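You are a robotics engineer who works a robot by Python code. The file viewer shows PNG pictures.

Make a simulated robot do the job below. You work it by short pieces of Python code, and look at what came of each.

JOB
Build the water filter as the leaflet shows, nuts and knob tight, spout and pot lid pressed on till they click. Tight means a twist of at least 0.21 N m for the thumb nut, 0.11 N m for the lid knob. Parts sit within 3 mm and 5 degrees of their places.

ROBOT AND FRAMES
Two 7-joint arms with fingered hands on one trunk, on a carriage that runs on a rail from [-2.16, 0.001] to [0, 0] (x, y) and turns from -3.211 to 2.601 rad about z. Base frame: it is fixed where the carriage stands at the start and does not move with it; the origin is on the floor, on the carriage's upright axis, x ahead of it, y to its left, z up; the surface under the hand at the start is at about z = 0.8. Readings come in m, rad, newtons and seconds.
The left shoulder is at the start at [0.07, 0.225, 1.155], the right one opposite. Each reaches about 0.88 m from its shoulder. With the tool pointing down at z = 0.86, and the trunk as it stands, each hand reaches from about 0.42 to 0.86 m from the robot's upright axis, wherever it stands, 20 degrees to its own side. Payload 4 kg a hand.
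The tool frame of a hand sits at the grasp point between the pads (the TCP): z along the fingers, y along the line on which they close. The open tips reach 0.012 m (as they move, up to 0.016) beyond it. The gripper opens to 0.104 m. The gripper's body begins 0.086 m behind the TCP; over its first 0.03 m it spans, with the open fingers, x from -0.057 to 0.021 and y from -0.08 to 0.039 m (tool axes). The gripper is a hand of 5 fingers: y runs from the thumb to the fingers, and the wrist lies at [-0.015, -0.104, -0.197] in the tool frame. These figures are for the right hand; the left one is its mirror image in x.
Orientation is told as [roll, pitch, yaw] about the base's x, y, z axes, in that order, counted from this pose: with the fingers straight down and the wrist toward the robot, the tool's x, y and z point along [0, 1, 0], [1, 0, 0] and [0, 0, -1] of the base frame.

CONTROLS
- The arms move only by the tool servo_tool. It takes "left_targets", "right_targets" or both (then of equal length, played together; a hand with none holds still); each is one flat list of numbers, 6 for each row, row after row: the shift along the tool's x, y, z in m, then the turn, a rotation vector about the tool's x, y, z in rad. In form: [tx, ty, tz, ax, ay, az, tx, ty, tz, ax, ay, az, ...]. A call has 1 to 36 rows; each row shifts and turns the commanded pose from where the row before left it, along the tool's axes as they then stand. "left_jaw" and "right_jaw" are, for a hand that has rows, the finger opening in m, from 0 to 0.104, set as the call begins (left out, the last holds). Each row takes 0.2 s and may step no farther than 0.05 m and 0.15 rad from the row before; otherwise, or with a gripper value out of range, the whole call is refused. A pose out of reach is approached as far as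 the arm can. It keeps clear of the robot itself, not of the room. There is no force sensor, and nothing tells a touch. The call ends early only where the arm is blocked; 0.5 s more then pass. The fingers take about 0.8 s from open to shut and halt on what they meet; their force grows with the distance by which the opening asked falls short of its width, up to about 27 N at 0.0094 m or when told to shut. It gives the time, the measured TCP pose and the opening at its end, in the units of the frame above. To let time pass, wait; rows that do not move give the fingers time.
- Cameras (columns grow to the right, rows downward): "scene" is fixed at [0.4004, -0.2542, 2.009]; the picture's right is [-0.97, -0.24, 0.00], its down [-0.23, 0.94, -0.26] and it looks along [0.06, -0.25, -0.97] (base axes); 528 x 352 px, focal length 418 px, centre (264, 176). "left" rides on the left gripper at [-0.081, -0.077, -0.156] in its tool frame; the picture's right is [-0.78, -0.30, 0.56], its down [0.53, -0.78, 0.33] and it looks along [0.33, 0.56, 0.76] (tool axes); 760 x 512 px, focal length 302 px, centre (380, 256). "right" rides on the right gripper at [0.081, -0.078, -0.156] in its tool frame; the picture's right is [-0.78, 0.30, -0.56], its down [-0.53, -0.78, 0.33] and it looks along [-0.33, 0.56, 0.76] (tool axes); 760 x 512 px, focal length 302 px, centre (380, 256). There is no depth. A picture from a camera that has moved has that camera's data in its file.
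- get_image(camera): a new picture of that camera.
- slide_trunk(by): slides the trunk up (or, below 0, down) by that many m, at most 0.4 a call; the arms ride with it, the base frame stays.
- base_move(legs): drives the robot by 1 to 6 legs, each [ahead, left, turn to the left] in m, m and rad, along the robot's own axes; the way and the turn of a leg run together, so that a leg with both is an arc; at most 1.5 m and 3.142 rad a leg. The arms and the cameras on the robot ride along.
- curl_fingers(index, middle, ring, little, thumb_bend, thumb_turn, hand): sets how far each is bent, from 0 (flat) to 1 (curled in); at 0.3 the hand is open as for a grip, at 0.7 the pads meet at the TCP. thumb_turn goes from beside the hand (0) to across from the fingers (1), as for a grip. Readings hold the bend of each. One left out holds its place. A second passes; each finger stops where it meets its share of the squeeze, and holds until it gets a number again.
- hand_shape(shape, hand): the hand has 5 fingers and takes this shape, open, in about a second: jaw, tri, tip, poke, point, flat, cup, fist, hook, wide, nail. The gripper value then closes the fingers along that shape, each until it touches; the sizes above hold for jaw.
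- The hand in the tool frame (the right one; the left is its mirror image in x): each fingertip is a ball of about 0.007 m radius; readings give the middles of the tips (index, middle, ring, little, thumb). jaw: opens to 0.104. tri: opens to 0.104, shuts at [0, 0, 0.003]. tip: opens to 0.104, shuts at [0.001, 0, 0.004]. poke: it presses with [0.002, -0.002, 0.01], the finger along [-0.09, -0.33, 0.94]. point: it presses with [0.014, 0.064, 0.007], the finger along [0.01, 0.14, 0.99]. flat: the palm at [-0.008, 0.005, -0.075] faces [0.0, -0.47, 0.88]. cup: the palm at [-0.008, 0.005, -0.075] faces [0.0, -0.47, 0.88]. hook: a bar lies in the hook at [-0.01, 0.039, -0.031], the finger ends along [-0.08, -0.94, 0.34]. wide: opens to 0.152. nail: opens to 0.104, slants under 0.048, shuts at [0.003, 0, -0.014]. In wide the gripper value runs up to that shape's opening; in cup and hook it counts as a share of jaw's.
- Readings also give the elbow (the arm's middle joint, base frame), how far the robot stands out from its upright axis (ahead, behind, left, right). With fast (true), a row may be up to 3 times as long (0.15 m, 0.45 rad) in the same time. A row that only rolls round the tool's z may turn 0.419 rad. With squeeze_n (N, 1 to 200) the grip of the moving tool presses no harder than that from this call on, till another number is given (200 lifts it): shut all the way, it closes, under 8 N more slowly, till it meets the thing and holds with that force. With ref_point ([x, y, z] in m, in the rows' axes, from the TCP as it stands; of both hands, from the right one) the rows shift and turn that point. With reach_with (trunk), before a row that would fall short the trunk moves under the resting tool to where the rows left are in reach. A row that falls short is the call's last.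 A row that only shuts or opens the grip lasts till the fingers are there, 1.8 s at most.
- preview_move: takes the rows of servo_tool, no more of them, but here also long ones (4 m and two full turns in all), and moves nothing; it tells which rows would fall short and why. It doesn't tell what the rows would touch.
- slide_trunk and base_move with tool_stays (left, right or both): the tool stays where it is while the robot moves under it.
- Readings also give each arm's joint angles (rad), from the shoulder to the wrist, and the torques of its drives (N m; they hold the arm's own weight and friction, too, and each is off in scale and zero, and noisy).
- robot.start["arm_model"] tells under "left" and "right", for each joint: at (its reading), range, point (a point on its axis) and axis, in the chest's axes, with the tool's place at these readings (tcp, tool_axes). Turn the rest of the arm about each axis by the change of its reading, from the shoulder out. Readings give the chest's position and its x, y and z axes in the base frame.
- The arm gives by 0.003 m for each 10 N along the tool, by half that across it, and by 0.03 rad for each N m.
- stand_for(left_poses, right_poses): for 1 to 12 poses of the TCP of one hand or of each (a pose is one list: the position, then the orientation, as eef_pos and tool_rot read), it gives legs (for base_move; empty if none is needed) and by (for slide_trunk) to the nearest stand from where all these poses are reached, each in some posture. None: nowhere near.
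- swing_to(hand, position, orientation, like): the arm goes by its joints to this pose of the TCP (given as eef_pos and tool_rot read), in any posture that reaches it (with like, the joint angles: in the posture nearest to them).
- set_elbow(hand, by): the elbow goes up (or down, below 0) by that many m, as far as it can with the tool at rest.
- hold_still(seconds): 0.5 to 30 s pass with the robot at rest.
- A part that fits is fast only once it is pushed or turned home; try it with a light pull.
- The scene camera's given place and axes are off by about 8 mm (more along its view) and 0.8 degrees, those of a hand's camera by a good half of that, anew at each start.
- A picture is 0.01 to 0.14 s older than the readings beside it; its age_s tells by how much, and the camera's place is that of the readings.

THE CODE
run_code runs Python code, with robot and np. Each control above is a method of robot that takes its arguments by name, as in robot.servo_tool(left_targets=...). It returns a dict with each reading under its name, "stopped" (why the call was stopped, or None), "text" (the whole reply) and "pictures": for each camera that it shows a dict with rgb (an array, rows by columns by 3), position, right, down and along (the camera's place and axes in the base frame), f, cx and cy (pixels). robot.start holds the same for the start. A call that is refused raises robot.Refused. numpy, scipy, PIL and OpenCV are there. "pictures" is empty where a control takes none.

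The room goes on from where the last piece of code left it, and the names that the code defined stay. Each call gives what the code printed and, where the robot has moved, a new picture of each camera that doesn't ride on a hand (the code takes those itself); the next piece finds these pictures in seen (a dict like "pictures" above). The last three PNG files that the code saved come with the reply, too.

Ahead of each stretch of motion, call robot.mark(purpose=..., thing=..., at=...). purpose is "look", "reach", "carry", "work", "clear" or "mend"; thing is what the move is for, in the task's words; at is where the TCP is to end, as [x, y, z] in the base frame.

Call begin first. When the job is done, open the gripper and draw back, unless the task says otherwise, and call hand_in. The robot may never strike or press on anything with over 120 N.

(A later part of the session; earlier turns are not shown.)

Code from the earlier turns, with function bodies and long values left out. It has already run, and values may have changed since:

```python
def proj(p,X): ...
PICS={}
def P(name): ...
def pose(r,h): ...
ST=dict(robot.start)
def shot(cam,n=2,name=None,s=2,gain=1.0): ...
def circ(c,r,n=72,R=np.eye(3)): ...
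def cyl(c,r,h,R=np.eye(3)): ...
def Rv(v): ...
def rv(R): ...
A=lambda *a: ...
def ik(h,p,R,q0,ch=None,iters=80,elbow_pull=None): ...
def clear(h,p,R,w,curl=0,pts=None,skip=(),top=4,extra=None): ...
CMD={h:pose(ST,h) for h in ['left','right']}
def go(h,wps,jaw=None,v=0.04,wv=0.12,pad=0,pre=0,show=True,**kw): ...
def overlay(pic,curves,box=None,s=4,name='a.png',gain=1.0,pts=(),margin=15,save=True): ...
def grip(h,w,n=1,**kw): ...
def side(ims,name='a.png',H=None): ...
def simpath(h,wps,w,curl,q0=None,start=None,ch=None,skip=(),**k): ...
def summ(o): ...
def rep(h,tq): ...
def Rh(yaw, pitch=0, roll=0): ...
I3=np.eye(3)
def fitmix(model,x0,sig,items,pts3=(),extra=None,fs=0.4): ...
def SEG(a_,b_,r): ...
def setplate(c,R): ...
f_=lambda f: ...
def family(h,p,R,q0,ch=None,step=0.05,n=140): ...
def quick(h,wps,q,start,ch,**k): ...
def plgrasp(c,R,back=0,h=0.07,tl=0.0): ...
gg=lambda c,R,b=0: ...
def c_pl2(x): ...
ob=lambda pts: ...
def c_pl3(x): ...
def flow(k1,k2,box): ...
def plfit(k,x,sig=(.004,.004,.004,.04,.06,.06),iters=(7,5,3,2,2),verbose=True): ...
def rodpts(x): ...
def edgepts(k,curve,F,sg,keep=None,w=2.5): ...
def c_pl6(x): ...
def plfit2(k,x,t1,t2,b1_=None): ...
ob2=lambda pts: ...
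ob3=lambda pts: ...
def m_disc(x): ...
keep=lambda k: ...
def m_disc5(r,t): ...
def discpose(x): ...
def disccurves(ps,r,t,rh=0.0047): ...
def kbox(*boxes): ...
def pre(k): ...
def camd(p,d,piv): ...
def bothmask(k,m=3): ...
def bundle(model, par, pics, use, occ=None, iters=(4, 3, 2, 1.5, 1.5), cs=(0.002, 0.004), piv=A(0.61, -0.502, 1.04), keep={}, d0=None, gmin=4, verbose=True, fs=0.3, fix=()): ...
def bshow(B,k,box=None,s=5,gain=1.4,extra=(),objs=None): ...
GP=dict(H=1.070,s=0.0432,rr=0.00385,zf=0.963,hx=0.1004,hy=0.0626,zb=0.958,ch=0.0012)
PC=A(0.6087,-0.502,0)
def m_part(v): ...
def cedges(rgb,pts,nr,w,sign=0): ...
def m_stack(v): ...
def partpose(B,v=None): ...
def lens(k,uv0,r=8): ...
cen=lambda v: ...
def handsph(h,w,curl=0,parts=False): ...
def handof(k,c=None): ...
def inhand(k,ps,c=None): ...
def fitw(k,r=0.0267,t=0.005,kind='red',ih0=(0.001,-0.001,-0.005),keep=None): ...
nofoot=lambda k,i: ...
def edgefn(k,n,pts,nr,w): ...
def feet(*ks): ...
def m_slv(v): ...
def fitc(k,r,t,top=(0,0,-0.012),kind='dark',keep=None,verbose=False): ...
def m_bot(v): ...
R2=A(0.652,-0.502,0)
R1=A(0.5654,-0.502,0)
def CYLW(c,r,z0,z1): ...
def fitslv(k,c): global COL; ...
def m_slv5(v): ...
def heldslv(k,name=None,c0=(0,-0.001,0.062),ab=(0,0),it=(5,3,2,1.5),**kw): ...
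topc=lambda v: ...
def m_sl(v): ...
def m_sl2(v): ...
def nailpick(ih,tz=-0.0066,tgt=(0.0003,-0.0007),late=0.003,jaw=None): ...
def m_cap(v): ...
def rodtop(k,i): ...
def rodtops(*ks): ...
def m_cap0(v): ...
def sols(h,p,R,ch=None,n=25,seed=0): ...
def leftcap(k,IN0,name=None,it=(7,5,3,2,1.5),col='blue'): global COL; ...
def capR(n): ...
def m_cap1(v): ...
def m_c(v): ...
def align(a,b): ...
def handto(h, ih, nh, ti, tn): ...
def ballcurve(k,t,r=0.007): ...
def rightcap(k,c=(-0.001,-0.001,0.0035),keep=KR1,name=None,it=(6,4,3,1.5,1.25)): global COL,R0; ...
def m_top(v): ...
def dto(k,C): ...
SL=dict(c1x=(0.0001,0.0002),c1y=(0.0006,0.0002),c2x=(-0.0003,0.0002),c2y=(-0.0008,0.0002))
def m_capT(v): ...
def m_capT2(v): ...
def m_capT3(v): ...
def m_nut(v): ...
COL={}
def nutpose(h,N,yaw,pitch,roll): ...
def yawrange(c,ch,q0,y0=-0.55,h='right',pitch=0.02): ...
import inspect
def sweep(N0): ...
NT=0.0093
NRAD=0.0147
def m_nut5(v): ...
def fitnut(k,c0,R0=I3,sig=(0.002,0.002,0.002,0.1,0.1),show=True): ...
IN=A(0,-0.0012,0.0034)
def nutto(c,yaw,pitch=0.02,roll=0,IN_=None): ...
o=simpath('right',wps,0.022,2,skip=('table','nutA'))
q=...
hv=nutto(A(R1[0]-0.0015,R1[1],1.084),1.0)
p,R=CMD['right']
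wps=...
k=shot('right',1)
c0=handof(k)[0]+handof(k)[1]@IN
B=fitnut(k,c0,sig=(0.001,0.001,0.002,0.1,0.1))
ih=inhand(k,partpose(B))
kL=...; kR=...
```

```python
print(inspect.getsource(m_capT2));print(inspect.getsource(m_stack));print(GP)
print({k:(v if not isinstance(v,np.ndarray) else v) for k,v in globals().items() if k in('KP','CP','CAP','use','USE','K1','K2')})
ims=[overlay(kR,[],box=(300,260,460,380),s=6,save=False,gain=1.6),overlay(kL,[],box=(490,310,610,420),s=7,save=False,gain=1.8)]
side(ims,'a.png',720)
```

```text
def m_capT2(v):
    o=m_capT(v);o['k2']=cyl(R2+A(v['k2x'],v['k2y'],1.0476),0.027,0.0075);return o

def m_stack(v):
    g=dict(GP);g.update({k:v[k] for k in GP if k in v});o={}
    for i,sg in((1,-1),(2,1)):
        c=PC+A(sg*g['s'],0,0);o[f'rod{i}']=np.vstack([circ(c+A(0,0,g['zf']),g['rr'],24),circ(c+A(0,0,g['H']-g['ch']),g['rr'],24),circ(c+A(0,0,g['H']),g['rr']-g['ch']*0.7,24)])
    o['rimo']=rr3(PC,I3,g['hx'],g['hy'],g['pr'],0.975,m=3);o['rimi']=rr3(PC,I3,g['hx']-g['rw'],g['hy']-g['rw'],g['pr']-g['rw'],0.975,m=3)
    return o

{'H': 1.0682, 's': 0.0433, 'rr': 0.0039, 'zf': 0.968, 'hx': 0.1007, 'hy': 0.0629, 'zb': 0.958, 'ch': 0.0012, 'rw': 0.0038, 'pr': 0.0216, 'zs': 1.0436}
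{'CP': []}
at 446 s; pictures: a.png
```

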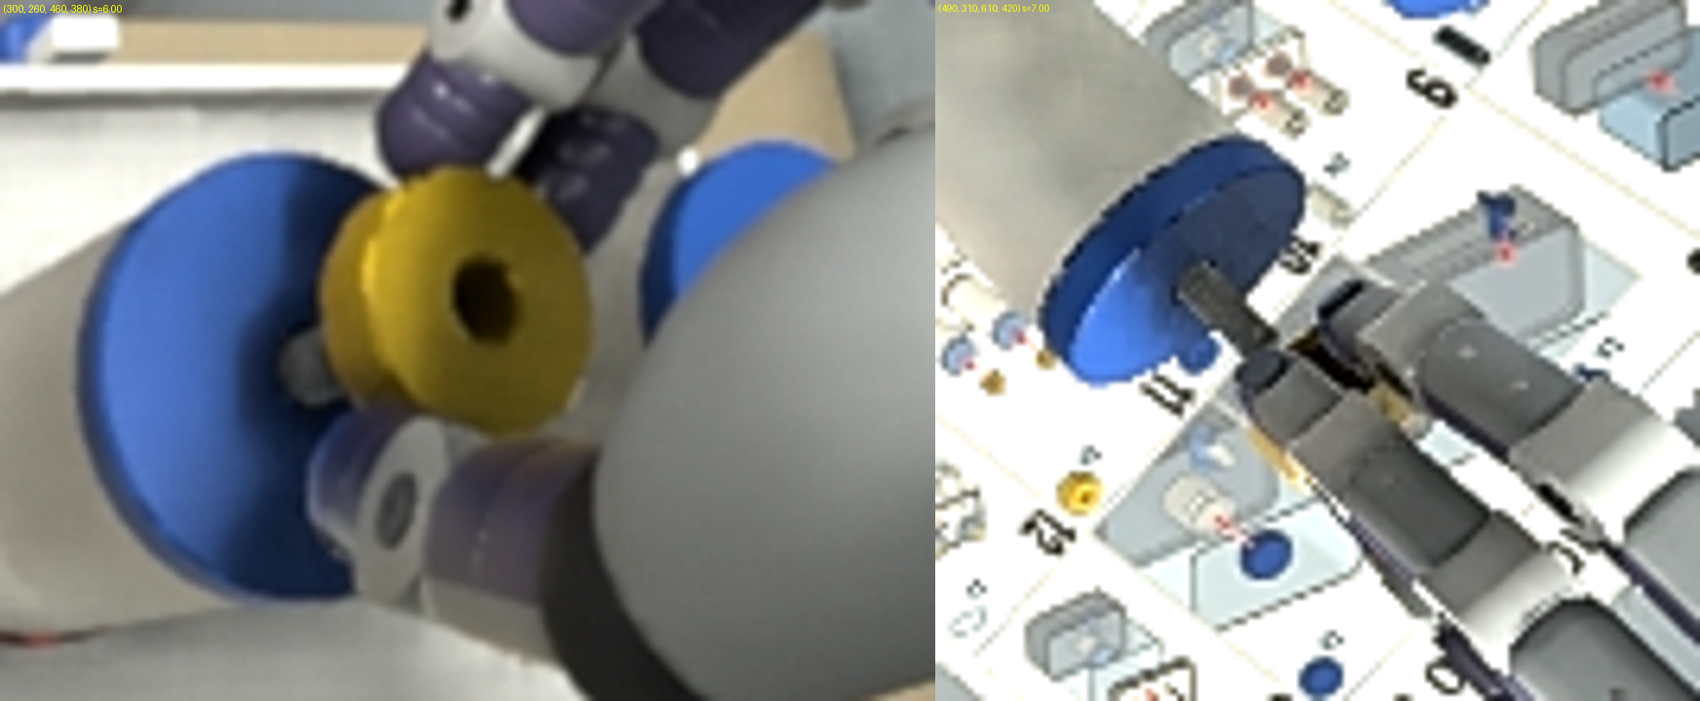

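```python
def m_full(v):
    vv=dict(v)
    for k_,x in SL.items(): vv.setdefault(k_,x[0])
    o=m_top(vv)
    for k_ in ['h1','h2','t1','t2']:o.pop(k_)
    for i,c in((1,R1),(2,R2)):
        o[f'k{i}']=cyl(c+A(v.get(f'k{i}x',KO[i][0]),v.get(f'k{i}y',KO[i][1]),v.get('kz',KO['z'])),v.get('kr',KO['r']),v.get('kt',KO['t']))
        o[f'rod{i}']=np.vstack([circ(c+A(0,0,1.0516),GP['rr'],24),circ(c+A(0,0,GP['H']-GP['ch']),GP['rr'],24),circ(c+A(0,0,GP['H']),GP['rr']-GP['ch']*0.7,24)])
    if 'x' in v:o.update(m_nut5(v))
    return o
KO={1:(0,0),2:(0,0),'z':1.0476,'r':0.027,'t':0.0075}
OF={'rimo':['c1','c2','k1','k2','rod1','rod2'],'rimi':['c1','c2','k1','k2','rod1','rod2'],'c1':['k1','w1'],'c2':['k2','w2'],'k1':['rod1'],'k2':['rod2'],'rod1':['k1'],'rod2':['k2']}
COL.clear()
par=dict(k1x=(0,0.0006),k1y=(0,0.0006),k2x=(0,0.0006),k2y=(0,0.0006),kz=(1.0476,0.0005),kr=(0.027,0.0004),kt=(0.0075,0.0005))
objs=['rimo','rimi','c1','c2','k1','k2','rod1','rod2']
pics=['R239','L238','L243']
B0=bundle(m_full,par,pics,{k:objs for k in pics},OF,nomask=('L238','L243'))
side([bshow(B0,k,objs=['k1','k2','rimo']) for k in pics],'a.png',650)
```

```text
k1x=0.0000±0.0001  k1y=0.0003±0.0002  k2x=0.0001±0.0001  k2y=-0.0007±0.0002  kz=1.0477±0.0001  kr=0.0267±0.0001  kt=0.0077±0.0002
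{'R239': [1.8, -0.3, -0.0, -1.6, -0.6, 2.3], 'L238': [2.4, 1.8, -0.4, 2.1, -0.1, 2.5], 'L243': [3.2, -0.2, -0.1, 2.7, 0.4, 1.7]} [('R239', 'rimo', 132, 0.18), ('R239', 'rimi', 135, 0.23), ('R239', 'c1', 13, 0.14), ('R239', 'c2', 31, 0.13), ('R239', 'k1', 138, 0.14), ('R239', 'k2', 138, 0.19), ('L238', 'rimo', 131, 0.15), ('L238', 'rimi', 149, 0.18), ('L238', 'c1', 63, 0.15), ('L238', 'c2', 73, 0.09), ('L238', 'k1', 99, 0.17), ('L238', 'k2', 116, 0.18), ('L238', 'rod1', 10, 0.45), ('L238', 'rod2', 9, 0.35), ('L243', 'rimo', 153, 0.11), ('L243', 'rimi', 151, 0.21), ('L243', 'c1', 58, 0.17), ('L243', 'c2', 69, 0.08), ('L243', 'k1', 74, 0.24), ('L243', 'k2', 76, 0.18), ('L243', 'rod1', 11, 0.33), ('L243', 'rod2', 13, 0.25)]
at 446 s; pictures: a.png
```

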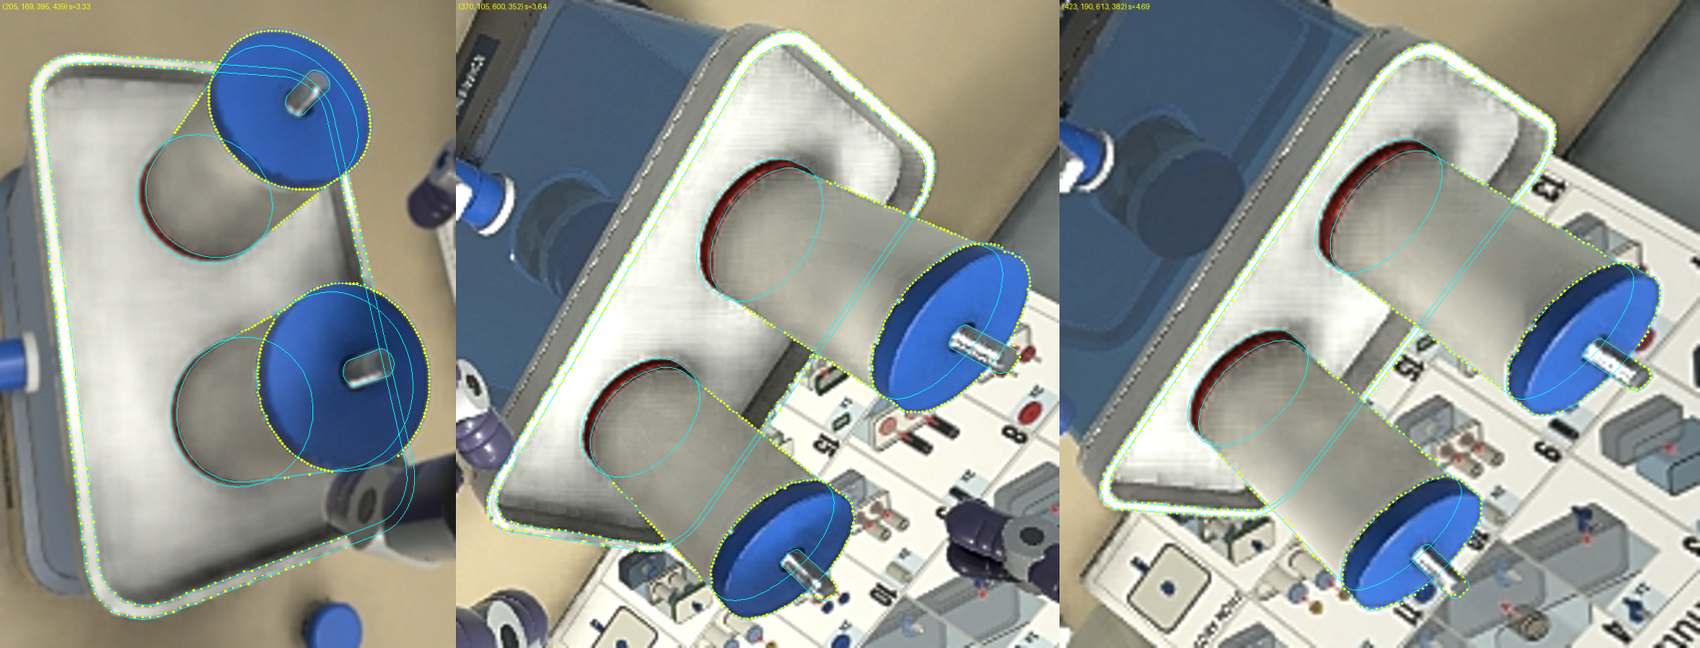

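```python
KO.update({1:(0.0,0.0003),2:(0.0001,-0.0007),'z':1.0477,'r':0.0267,'t':0.0077})
CL2=B0['C']['L243']
OFN={k:v+['part'] for k,v in OF.items()}
def fitheld(kR,objs=('rimo','rimi','c1','k1','k2'),IN_=None,sig=0.002,extra=None,**kw):
    p,R=handof(kR);c=p+R@(IN if IN_ is None else IN_)
    par=dict(x=(c[0]+0.0015,sig),y=(c[1],sig),z=(c[2],0.0015),a=(0,0.06),b=(0,0.06))
    B=bundle(m_full,par,[kR],{kR:list(objs)+['part','nh']},OFN,**kw)
    hp,hR=handof(kR,B['C'][kR]);ps=partpose(B);ih=inhand(kR,ps,B['C'][kR])
    print('hand true',hp.round(4),'read',pose(ST,'right')[0],'in hand',(ih[0]*1000).round(1),ih[1][:,2].round(3))
    tp=np.array(ST['right_fingertips']);print('tips',tp[[0,1,4]])
    return B,hp,hR
B,hp,hR=fitheld(kR)
side([bshow(B,kR,objs=['k1','part']),bshow(B,kR,objs=['rimo'])],'a.png',700)
cL=dict(CL2);cL['rgb']=P(kL)['rgb']
tp=np.array(ST['right_fingertips'])[[0,1,4]]@hR.T+hp
overlay(cL,disccurves(partpose(B),NRAD,NT)+[ballcurve(cL,t) for t in tp],box=(505,335,585,405),s=12,name='b.png',gain=1.6)
```

```text
x=0.5666±0.0008  y=-0.5010±0.0003  z=1.0828±0.0011  a=0.0400±0.0374  b=0.0339±0.0266
{'R246': [1.0, -0.6, -1.7, -1.0, -1.2, 1.4]} [('R246', 'rimo', 141, 0.16), ('R246', 'rimi', 141, 0.18), ('R246', 'c1', 20, 0.08), ('R246', 'k1', 93, 0.14), ('R246', 'k2', 38, 0.22), ('R246', 'part', 43, 0.1), ('R246', 'nh', 26, 0.24)]
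hand true [ 0.5676 -0.4997  1.085 ] read [ 0.5666 -0.4999  1.0855] in hand [ 0.1 -1.7  2.1] [-0.051  0.003 -0.999]
tips [[ 0.0091  0.0153  0.0039]
 [-0.0095  0.0173  0.0039]
 [-0.0001 -0.0211  0.0035]]
Traceback (most recent call last):
  File "code279", line 16, in <module>
    overlay(cL,disccurves(partpose(B),NRAD,NT)+[ballcurve(cL,t) for t in tp],box=(505,335,585,405),s=12,name='b.png',gain=1.6)
                                                ~~~~~~~~~^^^^^^
  File "code248", line 3, in ballcurve
    d=t-P(k)['position'];d=d/np.linalg.norm(d);a=np.cross(d,[0,0,1]);a/=np.linalg.norm(a);b=np.cross(d,a)
        ~^^^
  File "code6", line 16, in P
    def P(name):return corr(PICS[name],extra=PICS[name].get('extra'))
                            ~~~~^^^^^^
TypeError: unhashable type: 'dict'
at 446 s; pictures: a.png
```

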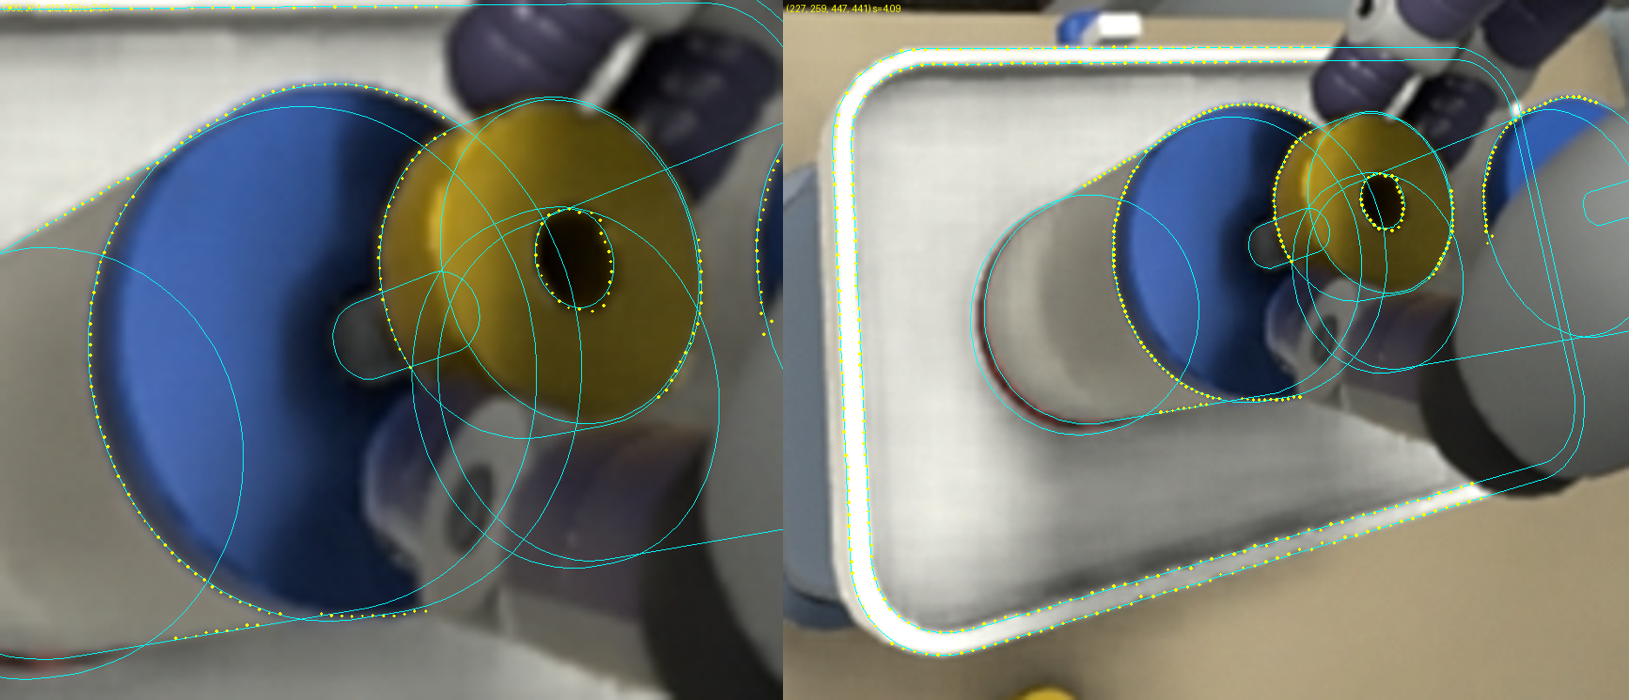

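```python
def ballc(c,t,r=0.007):
    d=t-np.array(c['position']);d/=np.linalg.norm(d);a=np.cross(d,[0,0,1]);a/=np.linalg.norm(a);b=np.cross(d,a);th=np.linspace(0,2*np.pi,30);return t+r*(np.cos(th)[:,None]*a+np.sin(th)[:,None]*b)
BL=bundle(m_full,dict(kz=(1.0477,0.0001)),[kL],{kL:['rimo','rimi','c1','c2','k1','k2']},OF,nomask=(kL,),d0={kL:dto(kL,CL2)})
cL=BL['C'][kL]
ps=partpose(B)
im1=overlay(cL,disccurves(ps,NRAD,NT)[:2]+[circ(ps[0]-ps[1][:,2]*0.009,0.009,R=ps[1]),circ(R1+A(0,0,1.0682),0.0039)]+[ballc(cL,t) for t in tp],box=(515,340,580,395),s=13,save=False,gain=1.8)
im2=overlay(cL,[],box=(515,340,580,395),s=13,save=False,gain=1.8)
side([im1,im2],'b.png',715)
```

```text
kz=1.0476±0.0001
{'L247': [3.1, -0.3, -0.2, 3.0, 0.6, 1.4]} [('L247', 'rimo', 145, 0.14), ('L247', 'rimi', 151, 0.21), ('L247', 'c1', 61, 0.11), ('L247', 'c2', 68, 0.1), ('L247', 'k1', 73, 0.19), ('L247', 'k2', 77, 0.18)]
at 446 s; pictures: b.png
```

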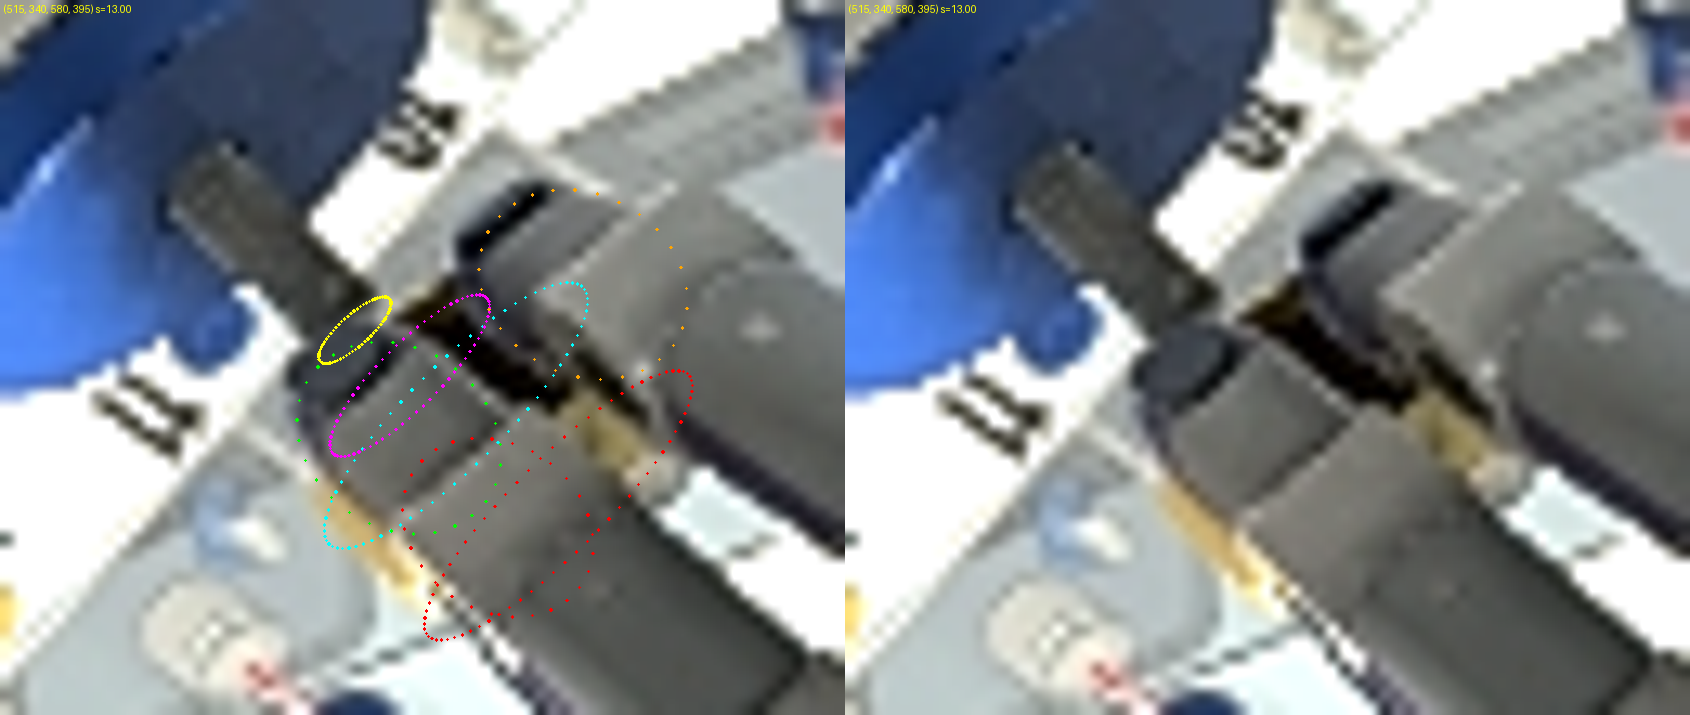

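```python
def fitheld(kR,objs=('rimo','rimi','c1','k1','k2'),zin=0.0036,zs=0.0004,verbose=False,**kw):
    p,R=handof(kR);B=bundle(m_full,dict(kz=(1.0477,0.0001)),[kR],{kR:list(objs)},OF,keep={kR:nutkeep(kR)},verbose=verbose,**kw)
    C=B['C'][kR];hp,hR=handof(kR,C);c=hp+hR@A(IN[0],IN[1],zin)
    # nut in the hand, camera as read
    c0=p+R@A(IN[0],IN[1],zin)
    par=dict(x=(c0[0],0.002),y=(c0[1],0.002),z=(c0[2],zs),a=(0,0.06),b=(0,0.06))
    Bn=bundle(m_nut5,par,[kR],{kR:['part','nh']},{},cs=(1e-5,1e-5),piv=c0,verbose=verbose)
    ih=inhand(kR,partpose(Bn));ps=(hp+hR@ih[0],hR@ih[1])
    print('hand true',hp.round(4),'read',pose(ST,'right')[0],'in hand',(ih[0]*1000).round(1),ih[1][:,2].round(3),'nut',ps[0].round(4),ps[1][:,2].round(3))
    return ps,B,Bn
def nutkeep(kR):
    p,R=handof(kR);uv=proj(P(kR),cyl(p+R@IN,0.017,0.013));b=(uv[:,0].min(),uv[:,1].min(),uv[:,0].max(),uv[:,1].max());return kbox(b)
ps,B,Bn=fitheld(kR)
d=A(R1[0],R1[1],0)-A(ps[0][0],ps[0][1],0);print(d*1000)
assert np.linalg.norm(d)<0.004
p,R=CMD['right']
r=go('right',[(p+d+A(0,0,-0.002),R)],pad=1)
kR=shot('right',3);ps,B,Bn=fitheld(kR)
print('off',((ps[0]-R1)*1000).round(1)[:2])
side([bshow(B,kR,box=(300,270,420,375),s=7),bshow(Bn,kR,objs=['part'])],'a.png',700)
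```

```text
hand true [ 0.5676 -0.4997  1.0851] read [ 0.5666 -0.4999  1.0855] in hand [-0.3 -1.1  3.1] [-0.043 -0.017 -0.999] nut [ 0.5673 -0.5008  1.082 ] [ 0.017 -0.053  0.998]
[-1.8816 -1.2463  0.    ]
right t 446.8 pos [ 0.5642 -0.5029  1.0846] err mm [ 1.6 -0.6 -0.8] rot err [ 0.002  0.003 -0.002] w 0.0196 
  q [1.534, 0.688, -0.723, 0.726, 1.545, -1.819, -1.094] el [0.25, -0.4882, 1.1413] chest z 1.1362 
  tq [18.98, 0.56, 3.11, 4.21, 0.67, 0.46, 0.04]
pic R248
hand true [ 0.5654 -0.5019  1.0828] read [ 0.5642 -0.5029  1.0846] in hand [-0.3 -1.3  3.1] [-0.035 -0.    -0.999] nut [ 0.5649 -0.5031  1.0798] [ 0.018 -0.037  0.999]
off [-0.5 -1.1]
at 447 s; pictures: scene, a.png
```

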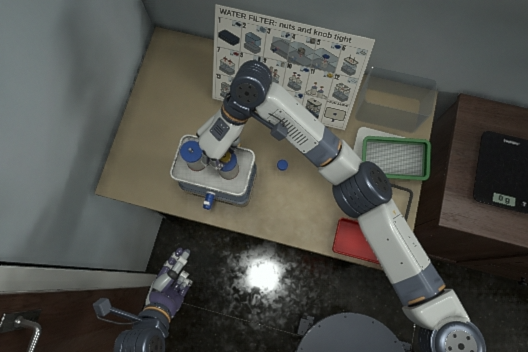

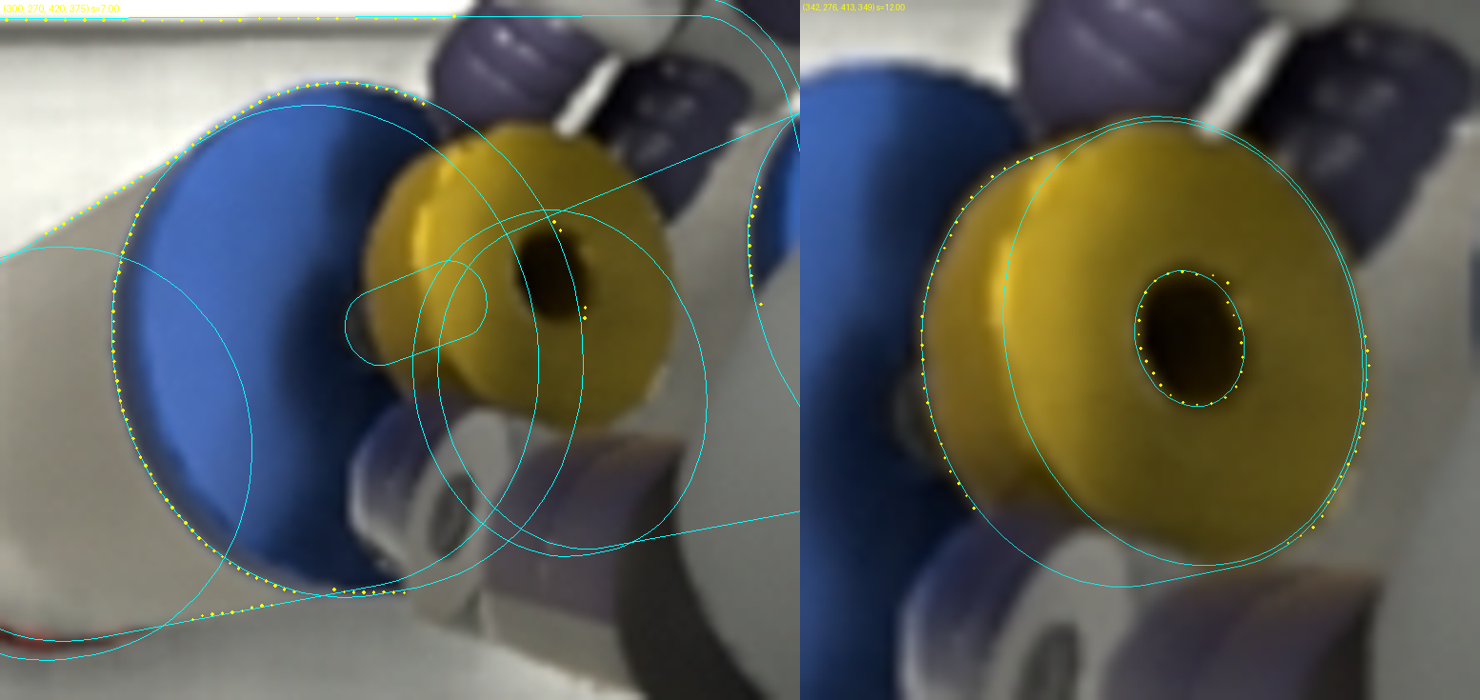

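```python
p,R=CMD['right'];tq0=ST['right_joint torques']
r=go('right',[(p+A(0.0003,0.0007,-0.0075),R,0.002)],pad=1,show=False);rep('right',tq0)
kR=shot('right',3);ps,B,Bn=fitheld(kR)
print('off',((ps[0]-R1)*1000).round(1)[:2],ST['right_fingertips'])
kL=shot('left',3)
side([bshow(Bn,kR,box=(320,260,440,370),s=7),overlay(kL,[],box=(490,310,610,420),s=7,save=False,gain=1.8)],'a.png',700)
```

```text
pos [ 0.5636 -0.5007  1.077 ] err [ 0.7  0.9 -0.9] rot [ 0.001  0.002 -0.002] F [1.1 1.1 0.7] w 0.0196
pic R249
hand true [ 0.5656 -0.5011  1.0756] read [ 0.5636 -0.5007  1.077 ] in hand [-0.4 -1.3  3.3] [-0.033 -0.01  -0.999] nut [ 0.5653 -0.5023  1.0723] [ 0.012 -0.042  0.999]
off [-0.1 -0.3] [[0.0091, 0.0153, 0.0039], [-0.0095, 0.0173, 0.0039], [-0.0257, -0.0057, -0.0628], [-0.0364, -0.0064, -0.0688], [-0.0001, -0.0211, 0.0035]]
pic L250
at 448 s; pictures: scene, a.png
```

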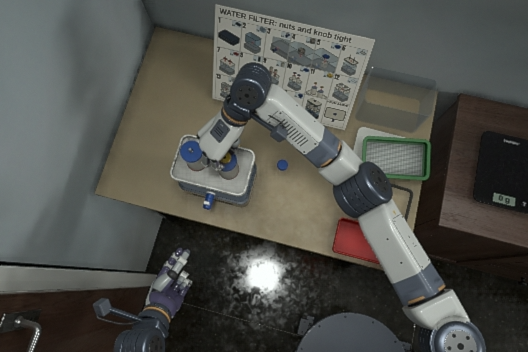

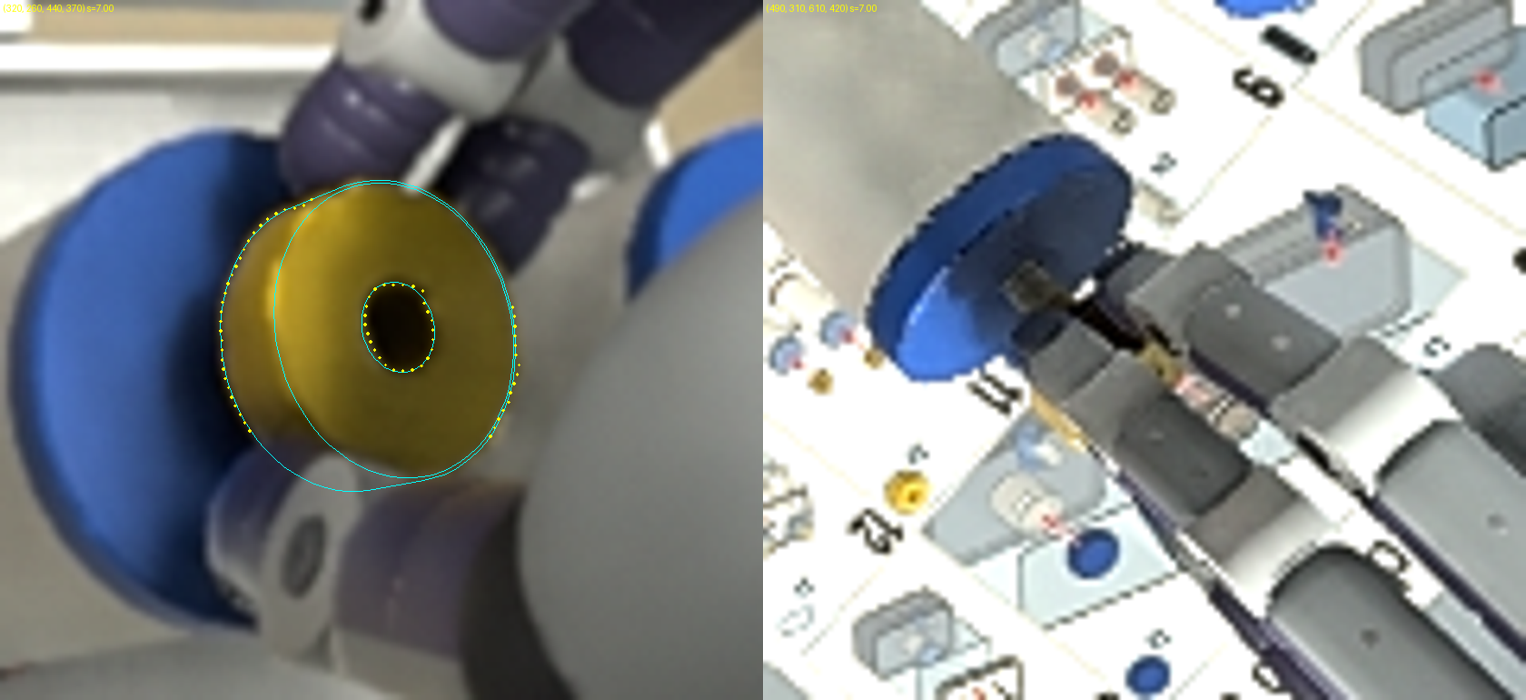

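```python
for dz in (-0.005,-0.004):
    p,R=CMD['right']
    r=go('right',[(p+A(0,0,dz),R,0.002)],pad=1,show=False);rep('right',tq0)
    kR=shot('right',2);ps,B,Bn=fitheld(kR)
    print('cmd z',CMD['right'][0][2],'off',((ps[0]-R1)*1000).round(1)[:2],ST['right_fingertips'],ST['right_joint torques'])
    if ps[0][2]-(CMD['right'][0][2]-0.0056)>0.001:break
side([bshow(Bn,kR,box=(320,260,440,370),s=7)],'a.png',700)
```

```text
pos [ 0.564  -0.5014  1.0705] err [ 1.1  0.2 -2.4] rot [ 0.002  0.003 -0.002] F [0.9 1.4 0.6] w 0.0196
pic R251
hand true [ 0.5654 -0.5009  1.0697] read [ 0.564  -0.5014  1.0705] in hand [-0.4 -1.3  3.2] [-0.036 -0.006 -0.999] nut [ 0.5651 -0.5022  1.0664] [ 0.018 -0.04   0.999]
cmd z 1.0729233184226985 off [-0.3 -0.2] [[0.0091, 0.0153, 0.0039], [-0.0095, 0.0173, 0.0039], [-0.0257, -0.0057, -0.0628], [-0.0364, -0.0064, -0.0688], [-0.0001, -0.0211, 0.0035]] [18.14, 1.88, 3.42, 4.32, 0.68, 0.57, 0.0]
pos [ 0.5627 -0.5015  1.0679] err [-0.2  0.1 -1. ] rot [ 0.001  0.002 -0.002] F [-1.1  0.2  2.8] w 0.0197
pic R252
hand true [ 0.5652 -0.5007  1.0681] read [ 0.5627 -0.5015  1.0679] in hand [-0.6 -1.1  3.3] [-0.003 -0.036 -0.999] nut [ 0.5652 -0.5018  1.0648] [-0.027 -0.049  0.998]
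cmd z 1.0689233184226985 off [-0.2  0.2] [[0.0091, 0.0153, 0.0039], [-0.0095, 0.0173, 0.0039], [-0.0257, -0.0057, -0.0628], [-0.0368, -0.006, -0.0676], [-0.0001, -0.0211, 0.0035]] [17.04, 0.58, 2.96, 4.21, 0.53, 0.81, -0.01]
at 450 s; pictures: scene, a.png
```

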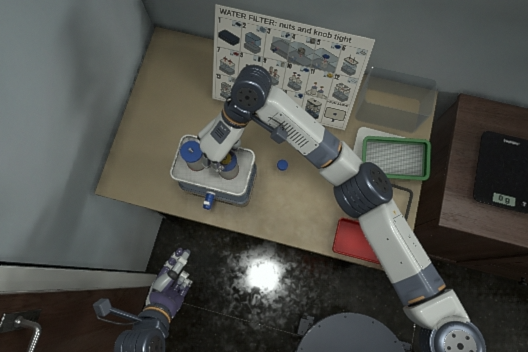

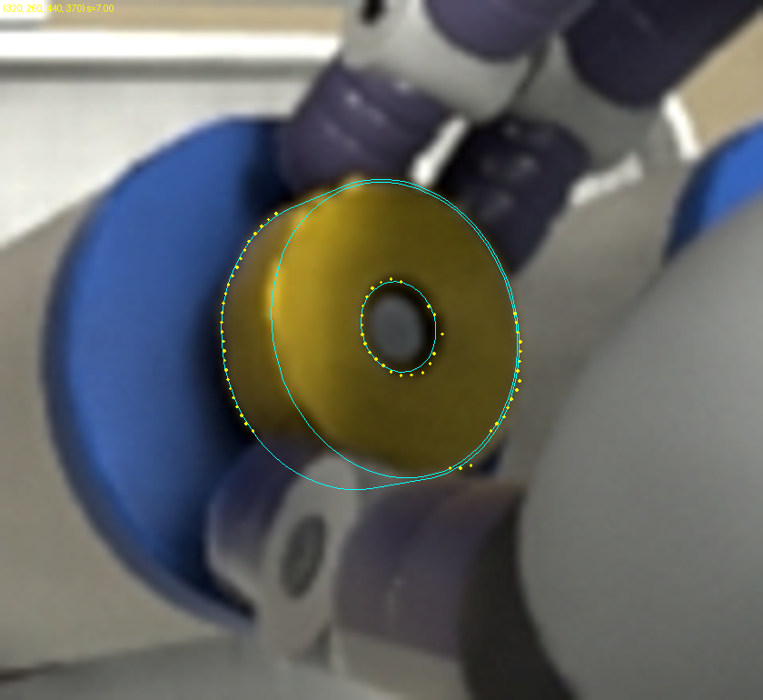

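```python
IN=A(-0.0004,-0.0013,0.0033)
robot.mark(purpose='work',thing='thumb nut (screw it down)',at=[0.565,-0.502,1.066])
p,R=CMD['right'];AX=p+R@IN;print('axis (command frame)',AX)
def arc(AX,y0,y1,z0,z1,step=0.145):
    n=int(np.ceil(abs(y1-y0)/step));return [nutto(A(AX[0],AX[1],z0+(z1-z0)*i/n),y0+(y1-y0)*i/n)+(0.05,0.15) for i in range(1,n+1)]
def stackmove(k,C=None):
    C=C or cL;B=bundle(m_full,dict(kz=(1.0477,0.0001)),[k],{k:['rimo','rimi','c2','k2']},OF,nomask=(k,),d0={k:dto(k,C)},verbose=False)
    c=B['C'][k];M=np.c_[C['right'],C['down'],C['along']]@np.c_[c['right'],c['down'],c['along']].T
    f=lambda x:np.array(C['position'])+M@(x-np.array(c['position']))
    print('stack shift mm: top',((f(A(PC[0],PC[1],1.05))-A(PC[0],PC[1],1.05))*1000).round(1),'turn mrad',(rv(M)*1000).round(1));return B
r=go('right',arc(AX,1.0,-1.15,AX[2],AX[2]-0.0007),pad=1)
print(ST['right_fingertips'])
kR=shot('right',2);ps,B,Bn=fitheld(kR)
kL=shot('left',3);BL=stackmove(kL)
side([bshow(Bn,kR,box=(320,260,440,370),s=7),overlay(kL,[],box=(490,310,610,420),s=7,save=False,gain=1.8)],'a.png',700)
```

```text
axis (command frame) [ 0.5626 -0.5028  1.0656]
right t 453.6 pos [ 0.5659 -0.5039  1.0678] err mm [ 2.4 -0.1 -0.4] rot err [-0.    -0.002 -0.002] w 0.0215 
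  q [1.436, 0.74, -0.937, 1.408, 0.635, -1.948, 1.215] el [0.2406, -0.5008, 1.1099] chest z 1.1328 
  tq [16.49, 2.7, 4.63, 1.73, -0.63, -0.56, -0.08]
[[0.0091, 0.0153, 0.0039], [-0.009, 0.0176, 0.004], [-0.0243, -0.0051, -0.0639], [-0.0368, -0.0075, -0.0684], [0.0012, -0.0201, 0.0026]]
pic R253
hand true [ 0.5661 -0.5024  1.067 ] read [ 0.5659 -0.5039  1.0678] in hand [-0.4 -0.4  3. ] [-0.013 -0.062 -0.998] nut [ 0.5657 -0.5023  1.0639] [-0.047  0.067  0.997]
pic L254
stack shift mm: top [-0.3 -1.3  0.2] turn mrad [1.8 0.2 4.8]
at 454 s; pictures: scene, a.png
```

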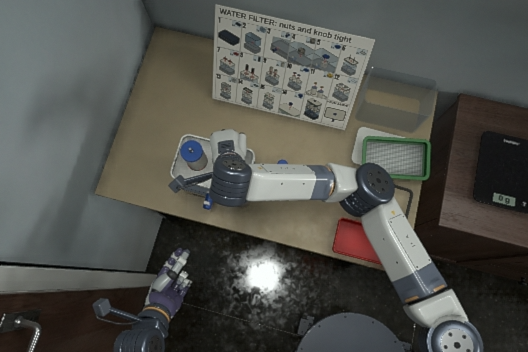

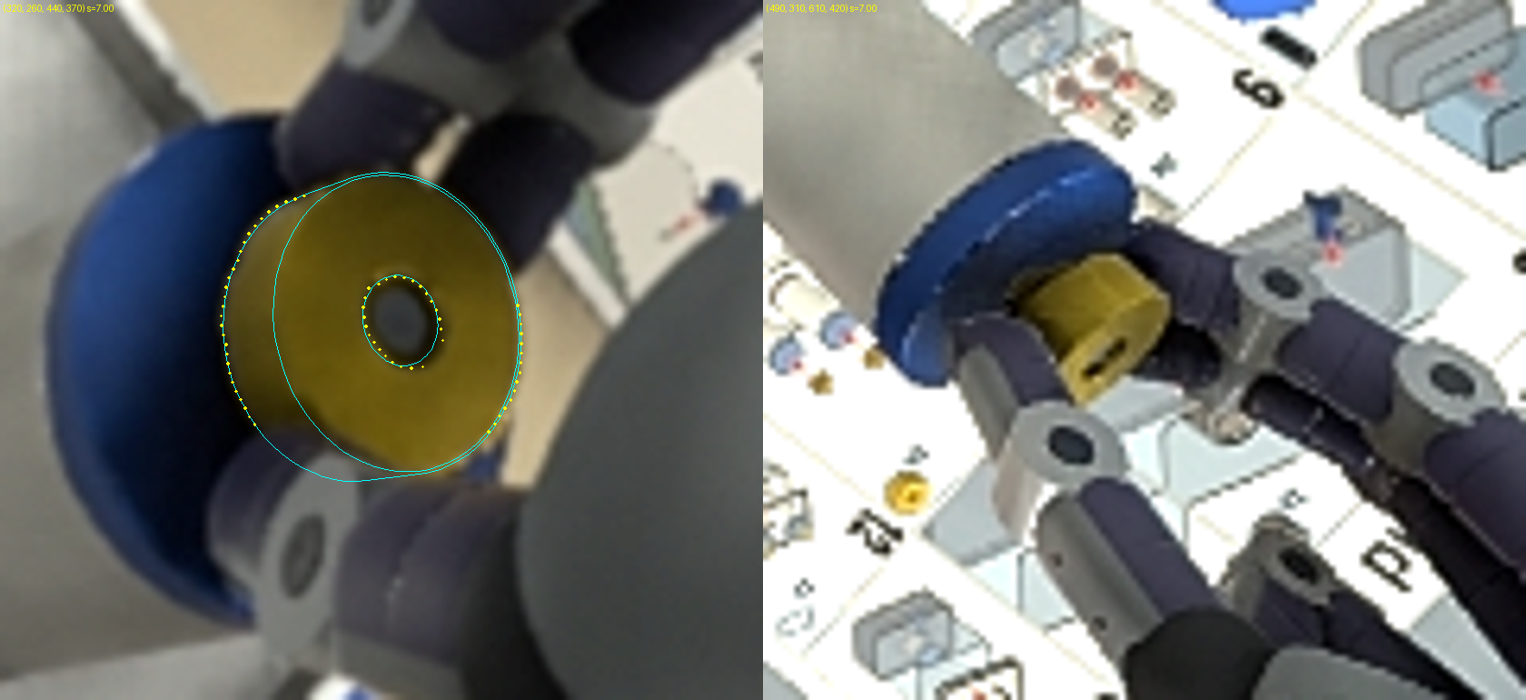

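```python
def fit2(kR,kL,c0,keepL=None,verbose=True):
    par=dict(x=(c0[0],0.001),y=(c0[1],0.001),z=(c0[2],0.001),a=(0,0.02),b=(0,0.02))
    keep={} if keepL is None else {kL:keepL}
    B=bundle(m_full,par,[kR,kL],{kR:['rimo','rimi','c1','k1','k2','part','nh'],kL:['rimo','rimi','c1','c2','k1','k2','part','ntop']},dict(OFN),nomask=(kL,),d0={kL:dto(kL,cL)},keep=keep,verbose=verbose)
    return B
B2=fit2(kR,kL,ps[0])
cL_=B2['C'][kL];ps2=partpose(B2)
side([bshow(B2,kL,box=(505,330,570,385),s=12,gain=2.2,extra=[circ(ps2[0]-A(0,0,0.009),0.009)]),overlay(kL,[],box=(505,330,570,385),s=12,save=False,gain=3)],'a.png',660)
print(PICS.keys().__len__())
```

```text
x=0.5658±0.0002  y=-0.5019±0.0003  z=1.0644±0.0003  a=-0.0293±0.0224  b=-0.0191±0.0237
{'R253': [-0.2, 0.5, -0.0, 3.0, 0.9, -4.0], 'L254': [1.8, 2.7, 0.0, 3.5, 2.8, -3.9]} [('R253', 'rimo', 144, 0.18), ('R253', 'rimi', 141, 0.25), ('R253', 'c1', 25, 0.09), ('R253', 'k1', 83, 0.16), ('R253', 'k2', 167, 0.17), ('R253', 'part', 45, 0.15), ('R253', 'nh', 24, 0.31), ('L254', 'rimo', 144, 0.16), ('L254', 'rimi', 151, 0.2), ('L254', 'c1', 61, 0.1), ('L254', 'c2', 70, 0.09), ('L254', 'k1', 54, 0.19), ('L254', 'k2', 79, 0.2), ('L254', 'part', 10, 0.08)]
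257
at 454 s; pictures: a.png
```

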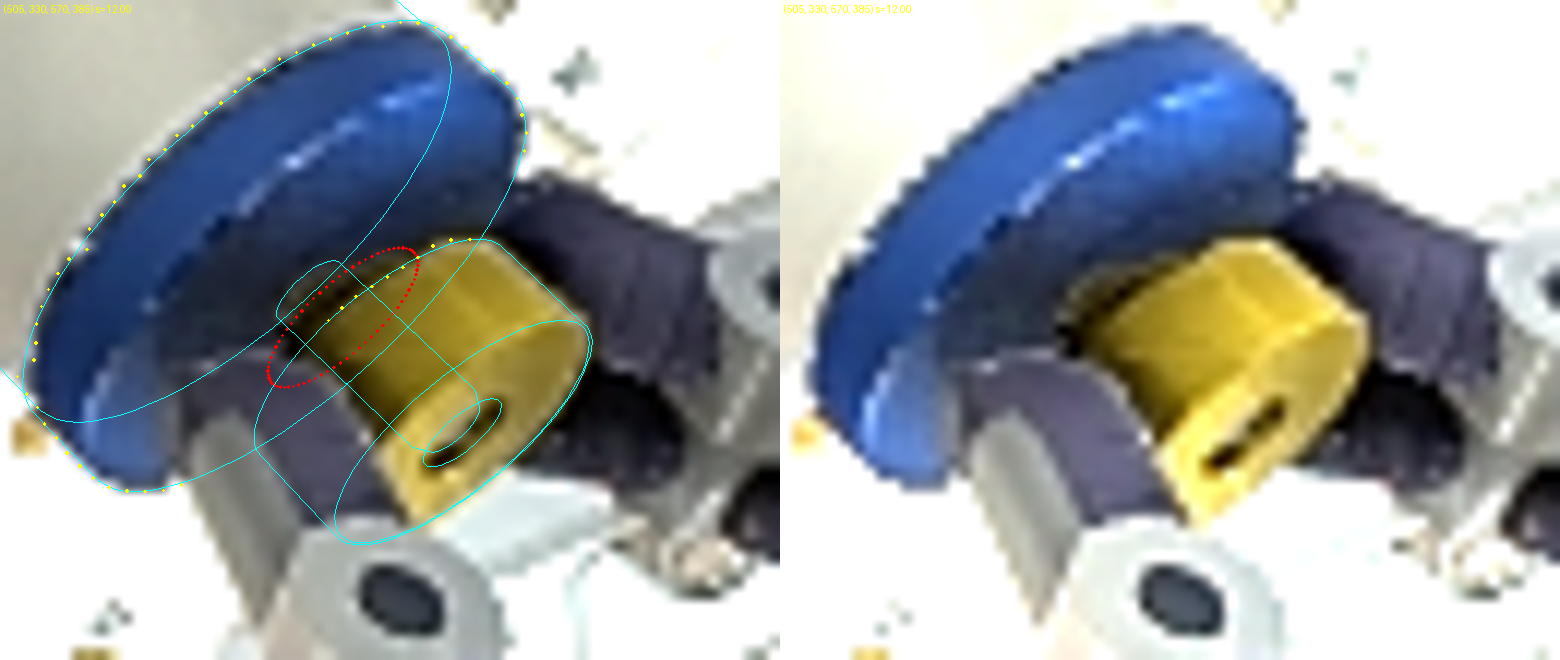

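```python
IN=A(-0.0004,-0.0009,0.0033);AX=A(0.5628,-0.5022,1.0655)
def back(AX,y0,y1,z,w=0.040):
    go('right',arc(AX,y0,y1,z,z),jaw=w,pre=2,pad=1,show=False)
back(AX,-1.15,1.05,1.0662)
kR=shot('right',2);kL=shot('left',2);BL=stackmove(kL)
B=bundle(m_full,dict(x=(R1[0],0.0003),y=(R1[1],0.0003),z=(1.0644,0.001),a=(0,0.005),b=(0,0.005)),[kR],{kR:['rimo','rimi','c1','k1','k2','part','nh']},OFN)
hp,hR=handof(kR,B['C'][kR]);print('hand true',hp,'nut in hand',(hR.T@(partpose(B)[0]-hp)*1000).round(1),ST['right_fingertips'])
side([bshow(B,kR,box=(320,260,440,370),s=7),overlay(kL,[],box=(490,310,610,420),s=7,save=False,gain=1.8)],'a.png',700)
```

```text
pic R255
pic L256
stack shift mm: top [ 0.4 -1.2 -0.3] turn mrad [-0.2  0.8  4.5]
x=0.5647±0.0004  y=-0.5025±0.0002  z=1.0651±0.0005  a=-0.0015±0.0094  b=0.0023±0.0087
{'R255': [2.0, 0.3, -1.0, 0.2, 0.6, -2.7]} [('R255', 'rimo', 137, 0.12), ('R255', 'rimi', 137, 0.2), ('R255', 'c1', 25, 0.11), ('R255', 'k1', 85, 0.14), ('R255', 'k2', 22, 0.27), ('R255', 'part', 98, 0.17), ('R255', 'nh', 27, 0.41)]
hand true [ 0.5651 -0.4998  1.0672] nut in hand [-1.  -2.6  2. ] [[0.0094, 0.0273, 0.0042], [-0.0099, 0.0268, 0.0033], [-0.025, -0.0069, -0.0549], [-0.0357, -0.0088, -0.0621], [-0.0001, -0.0279, 0.0025]]
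at 458 s; pictures: scene, a.png
```

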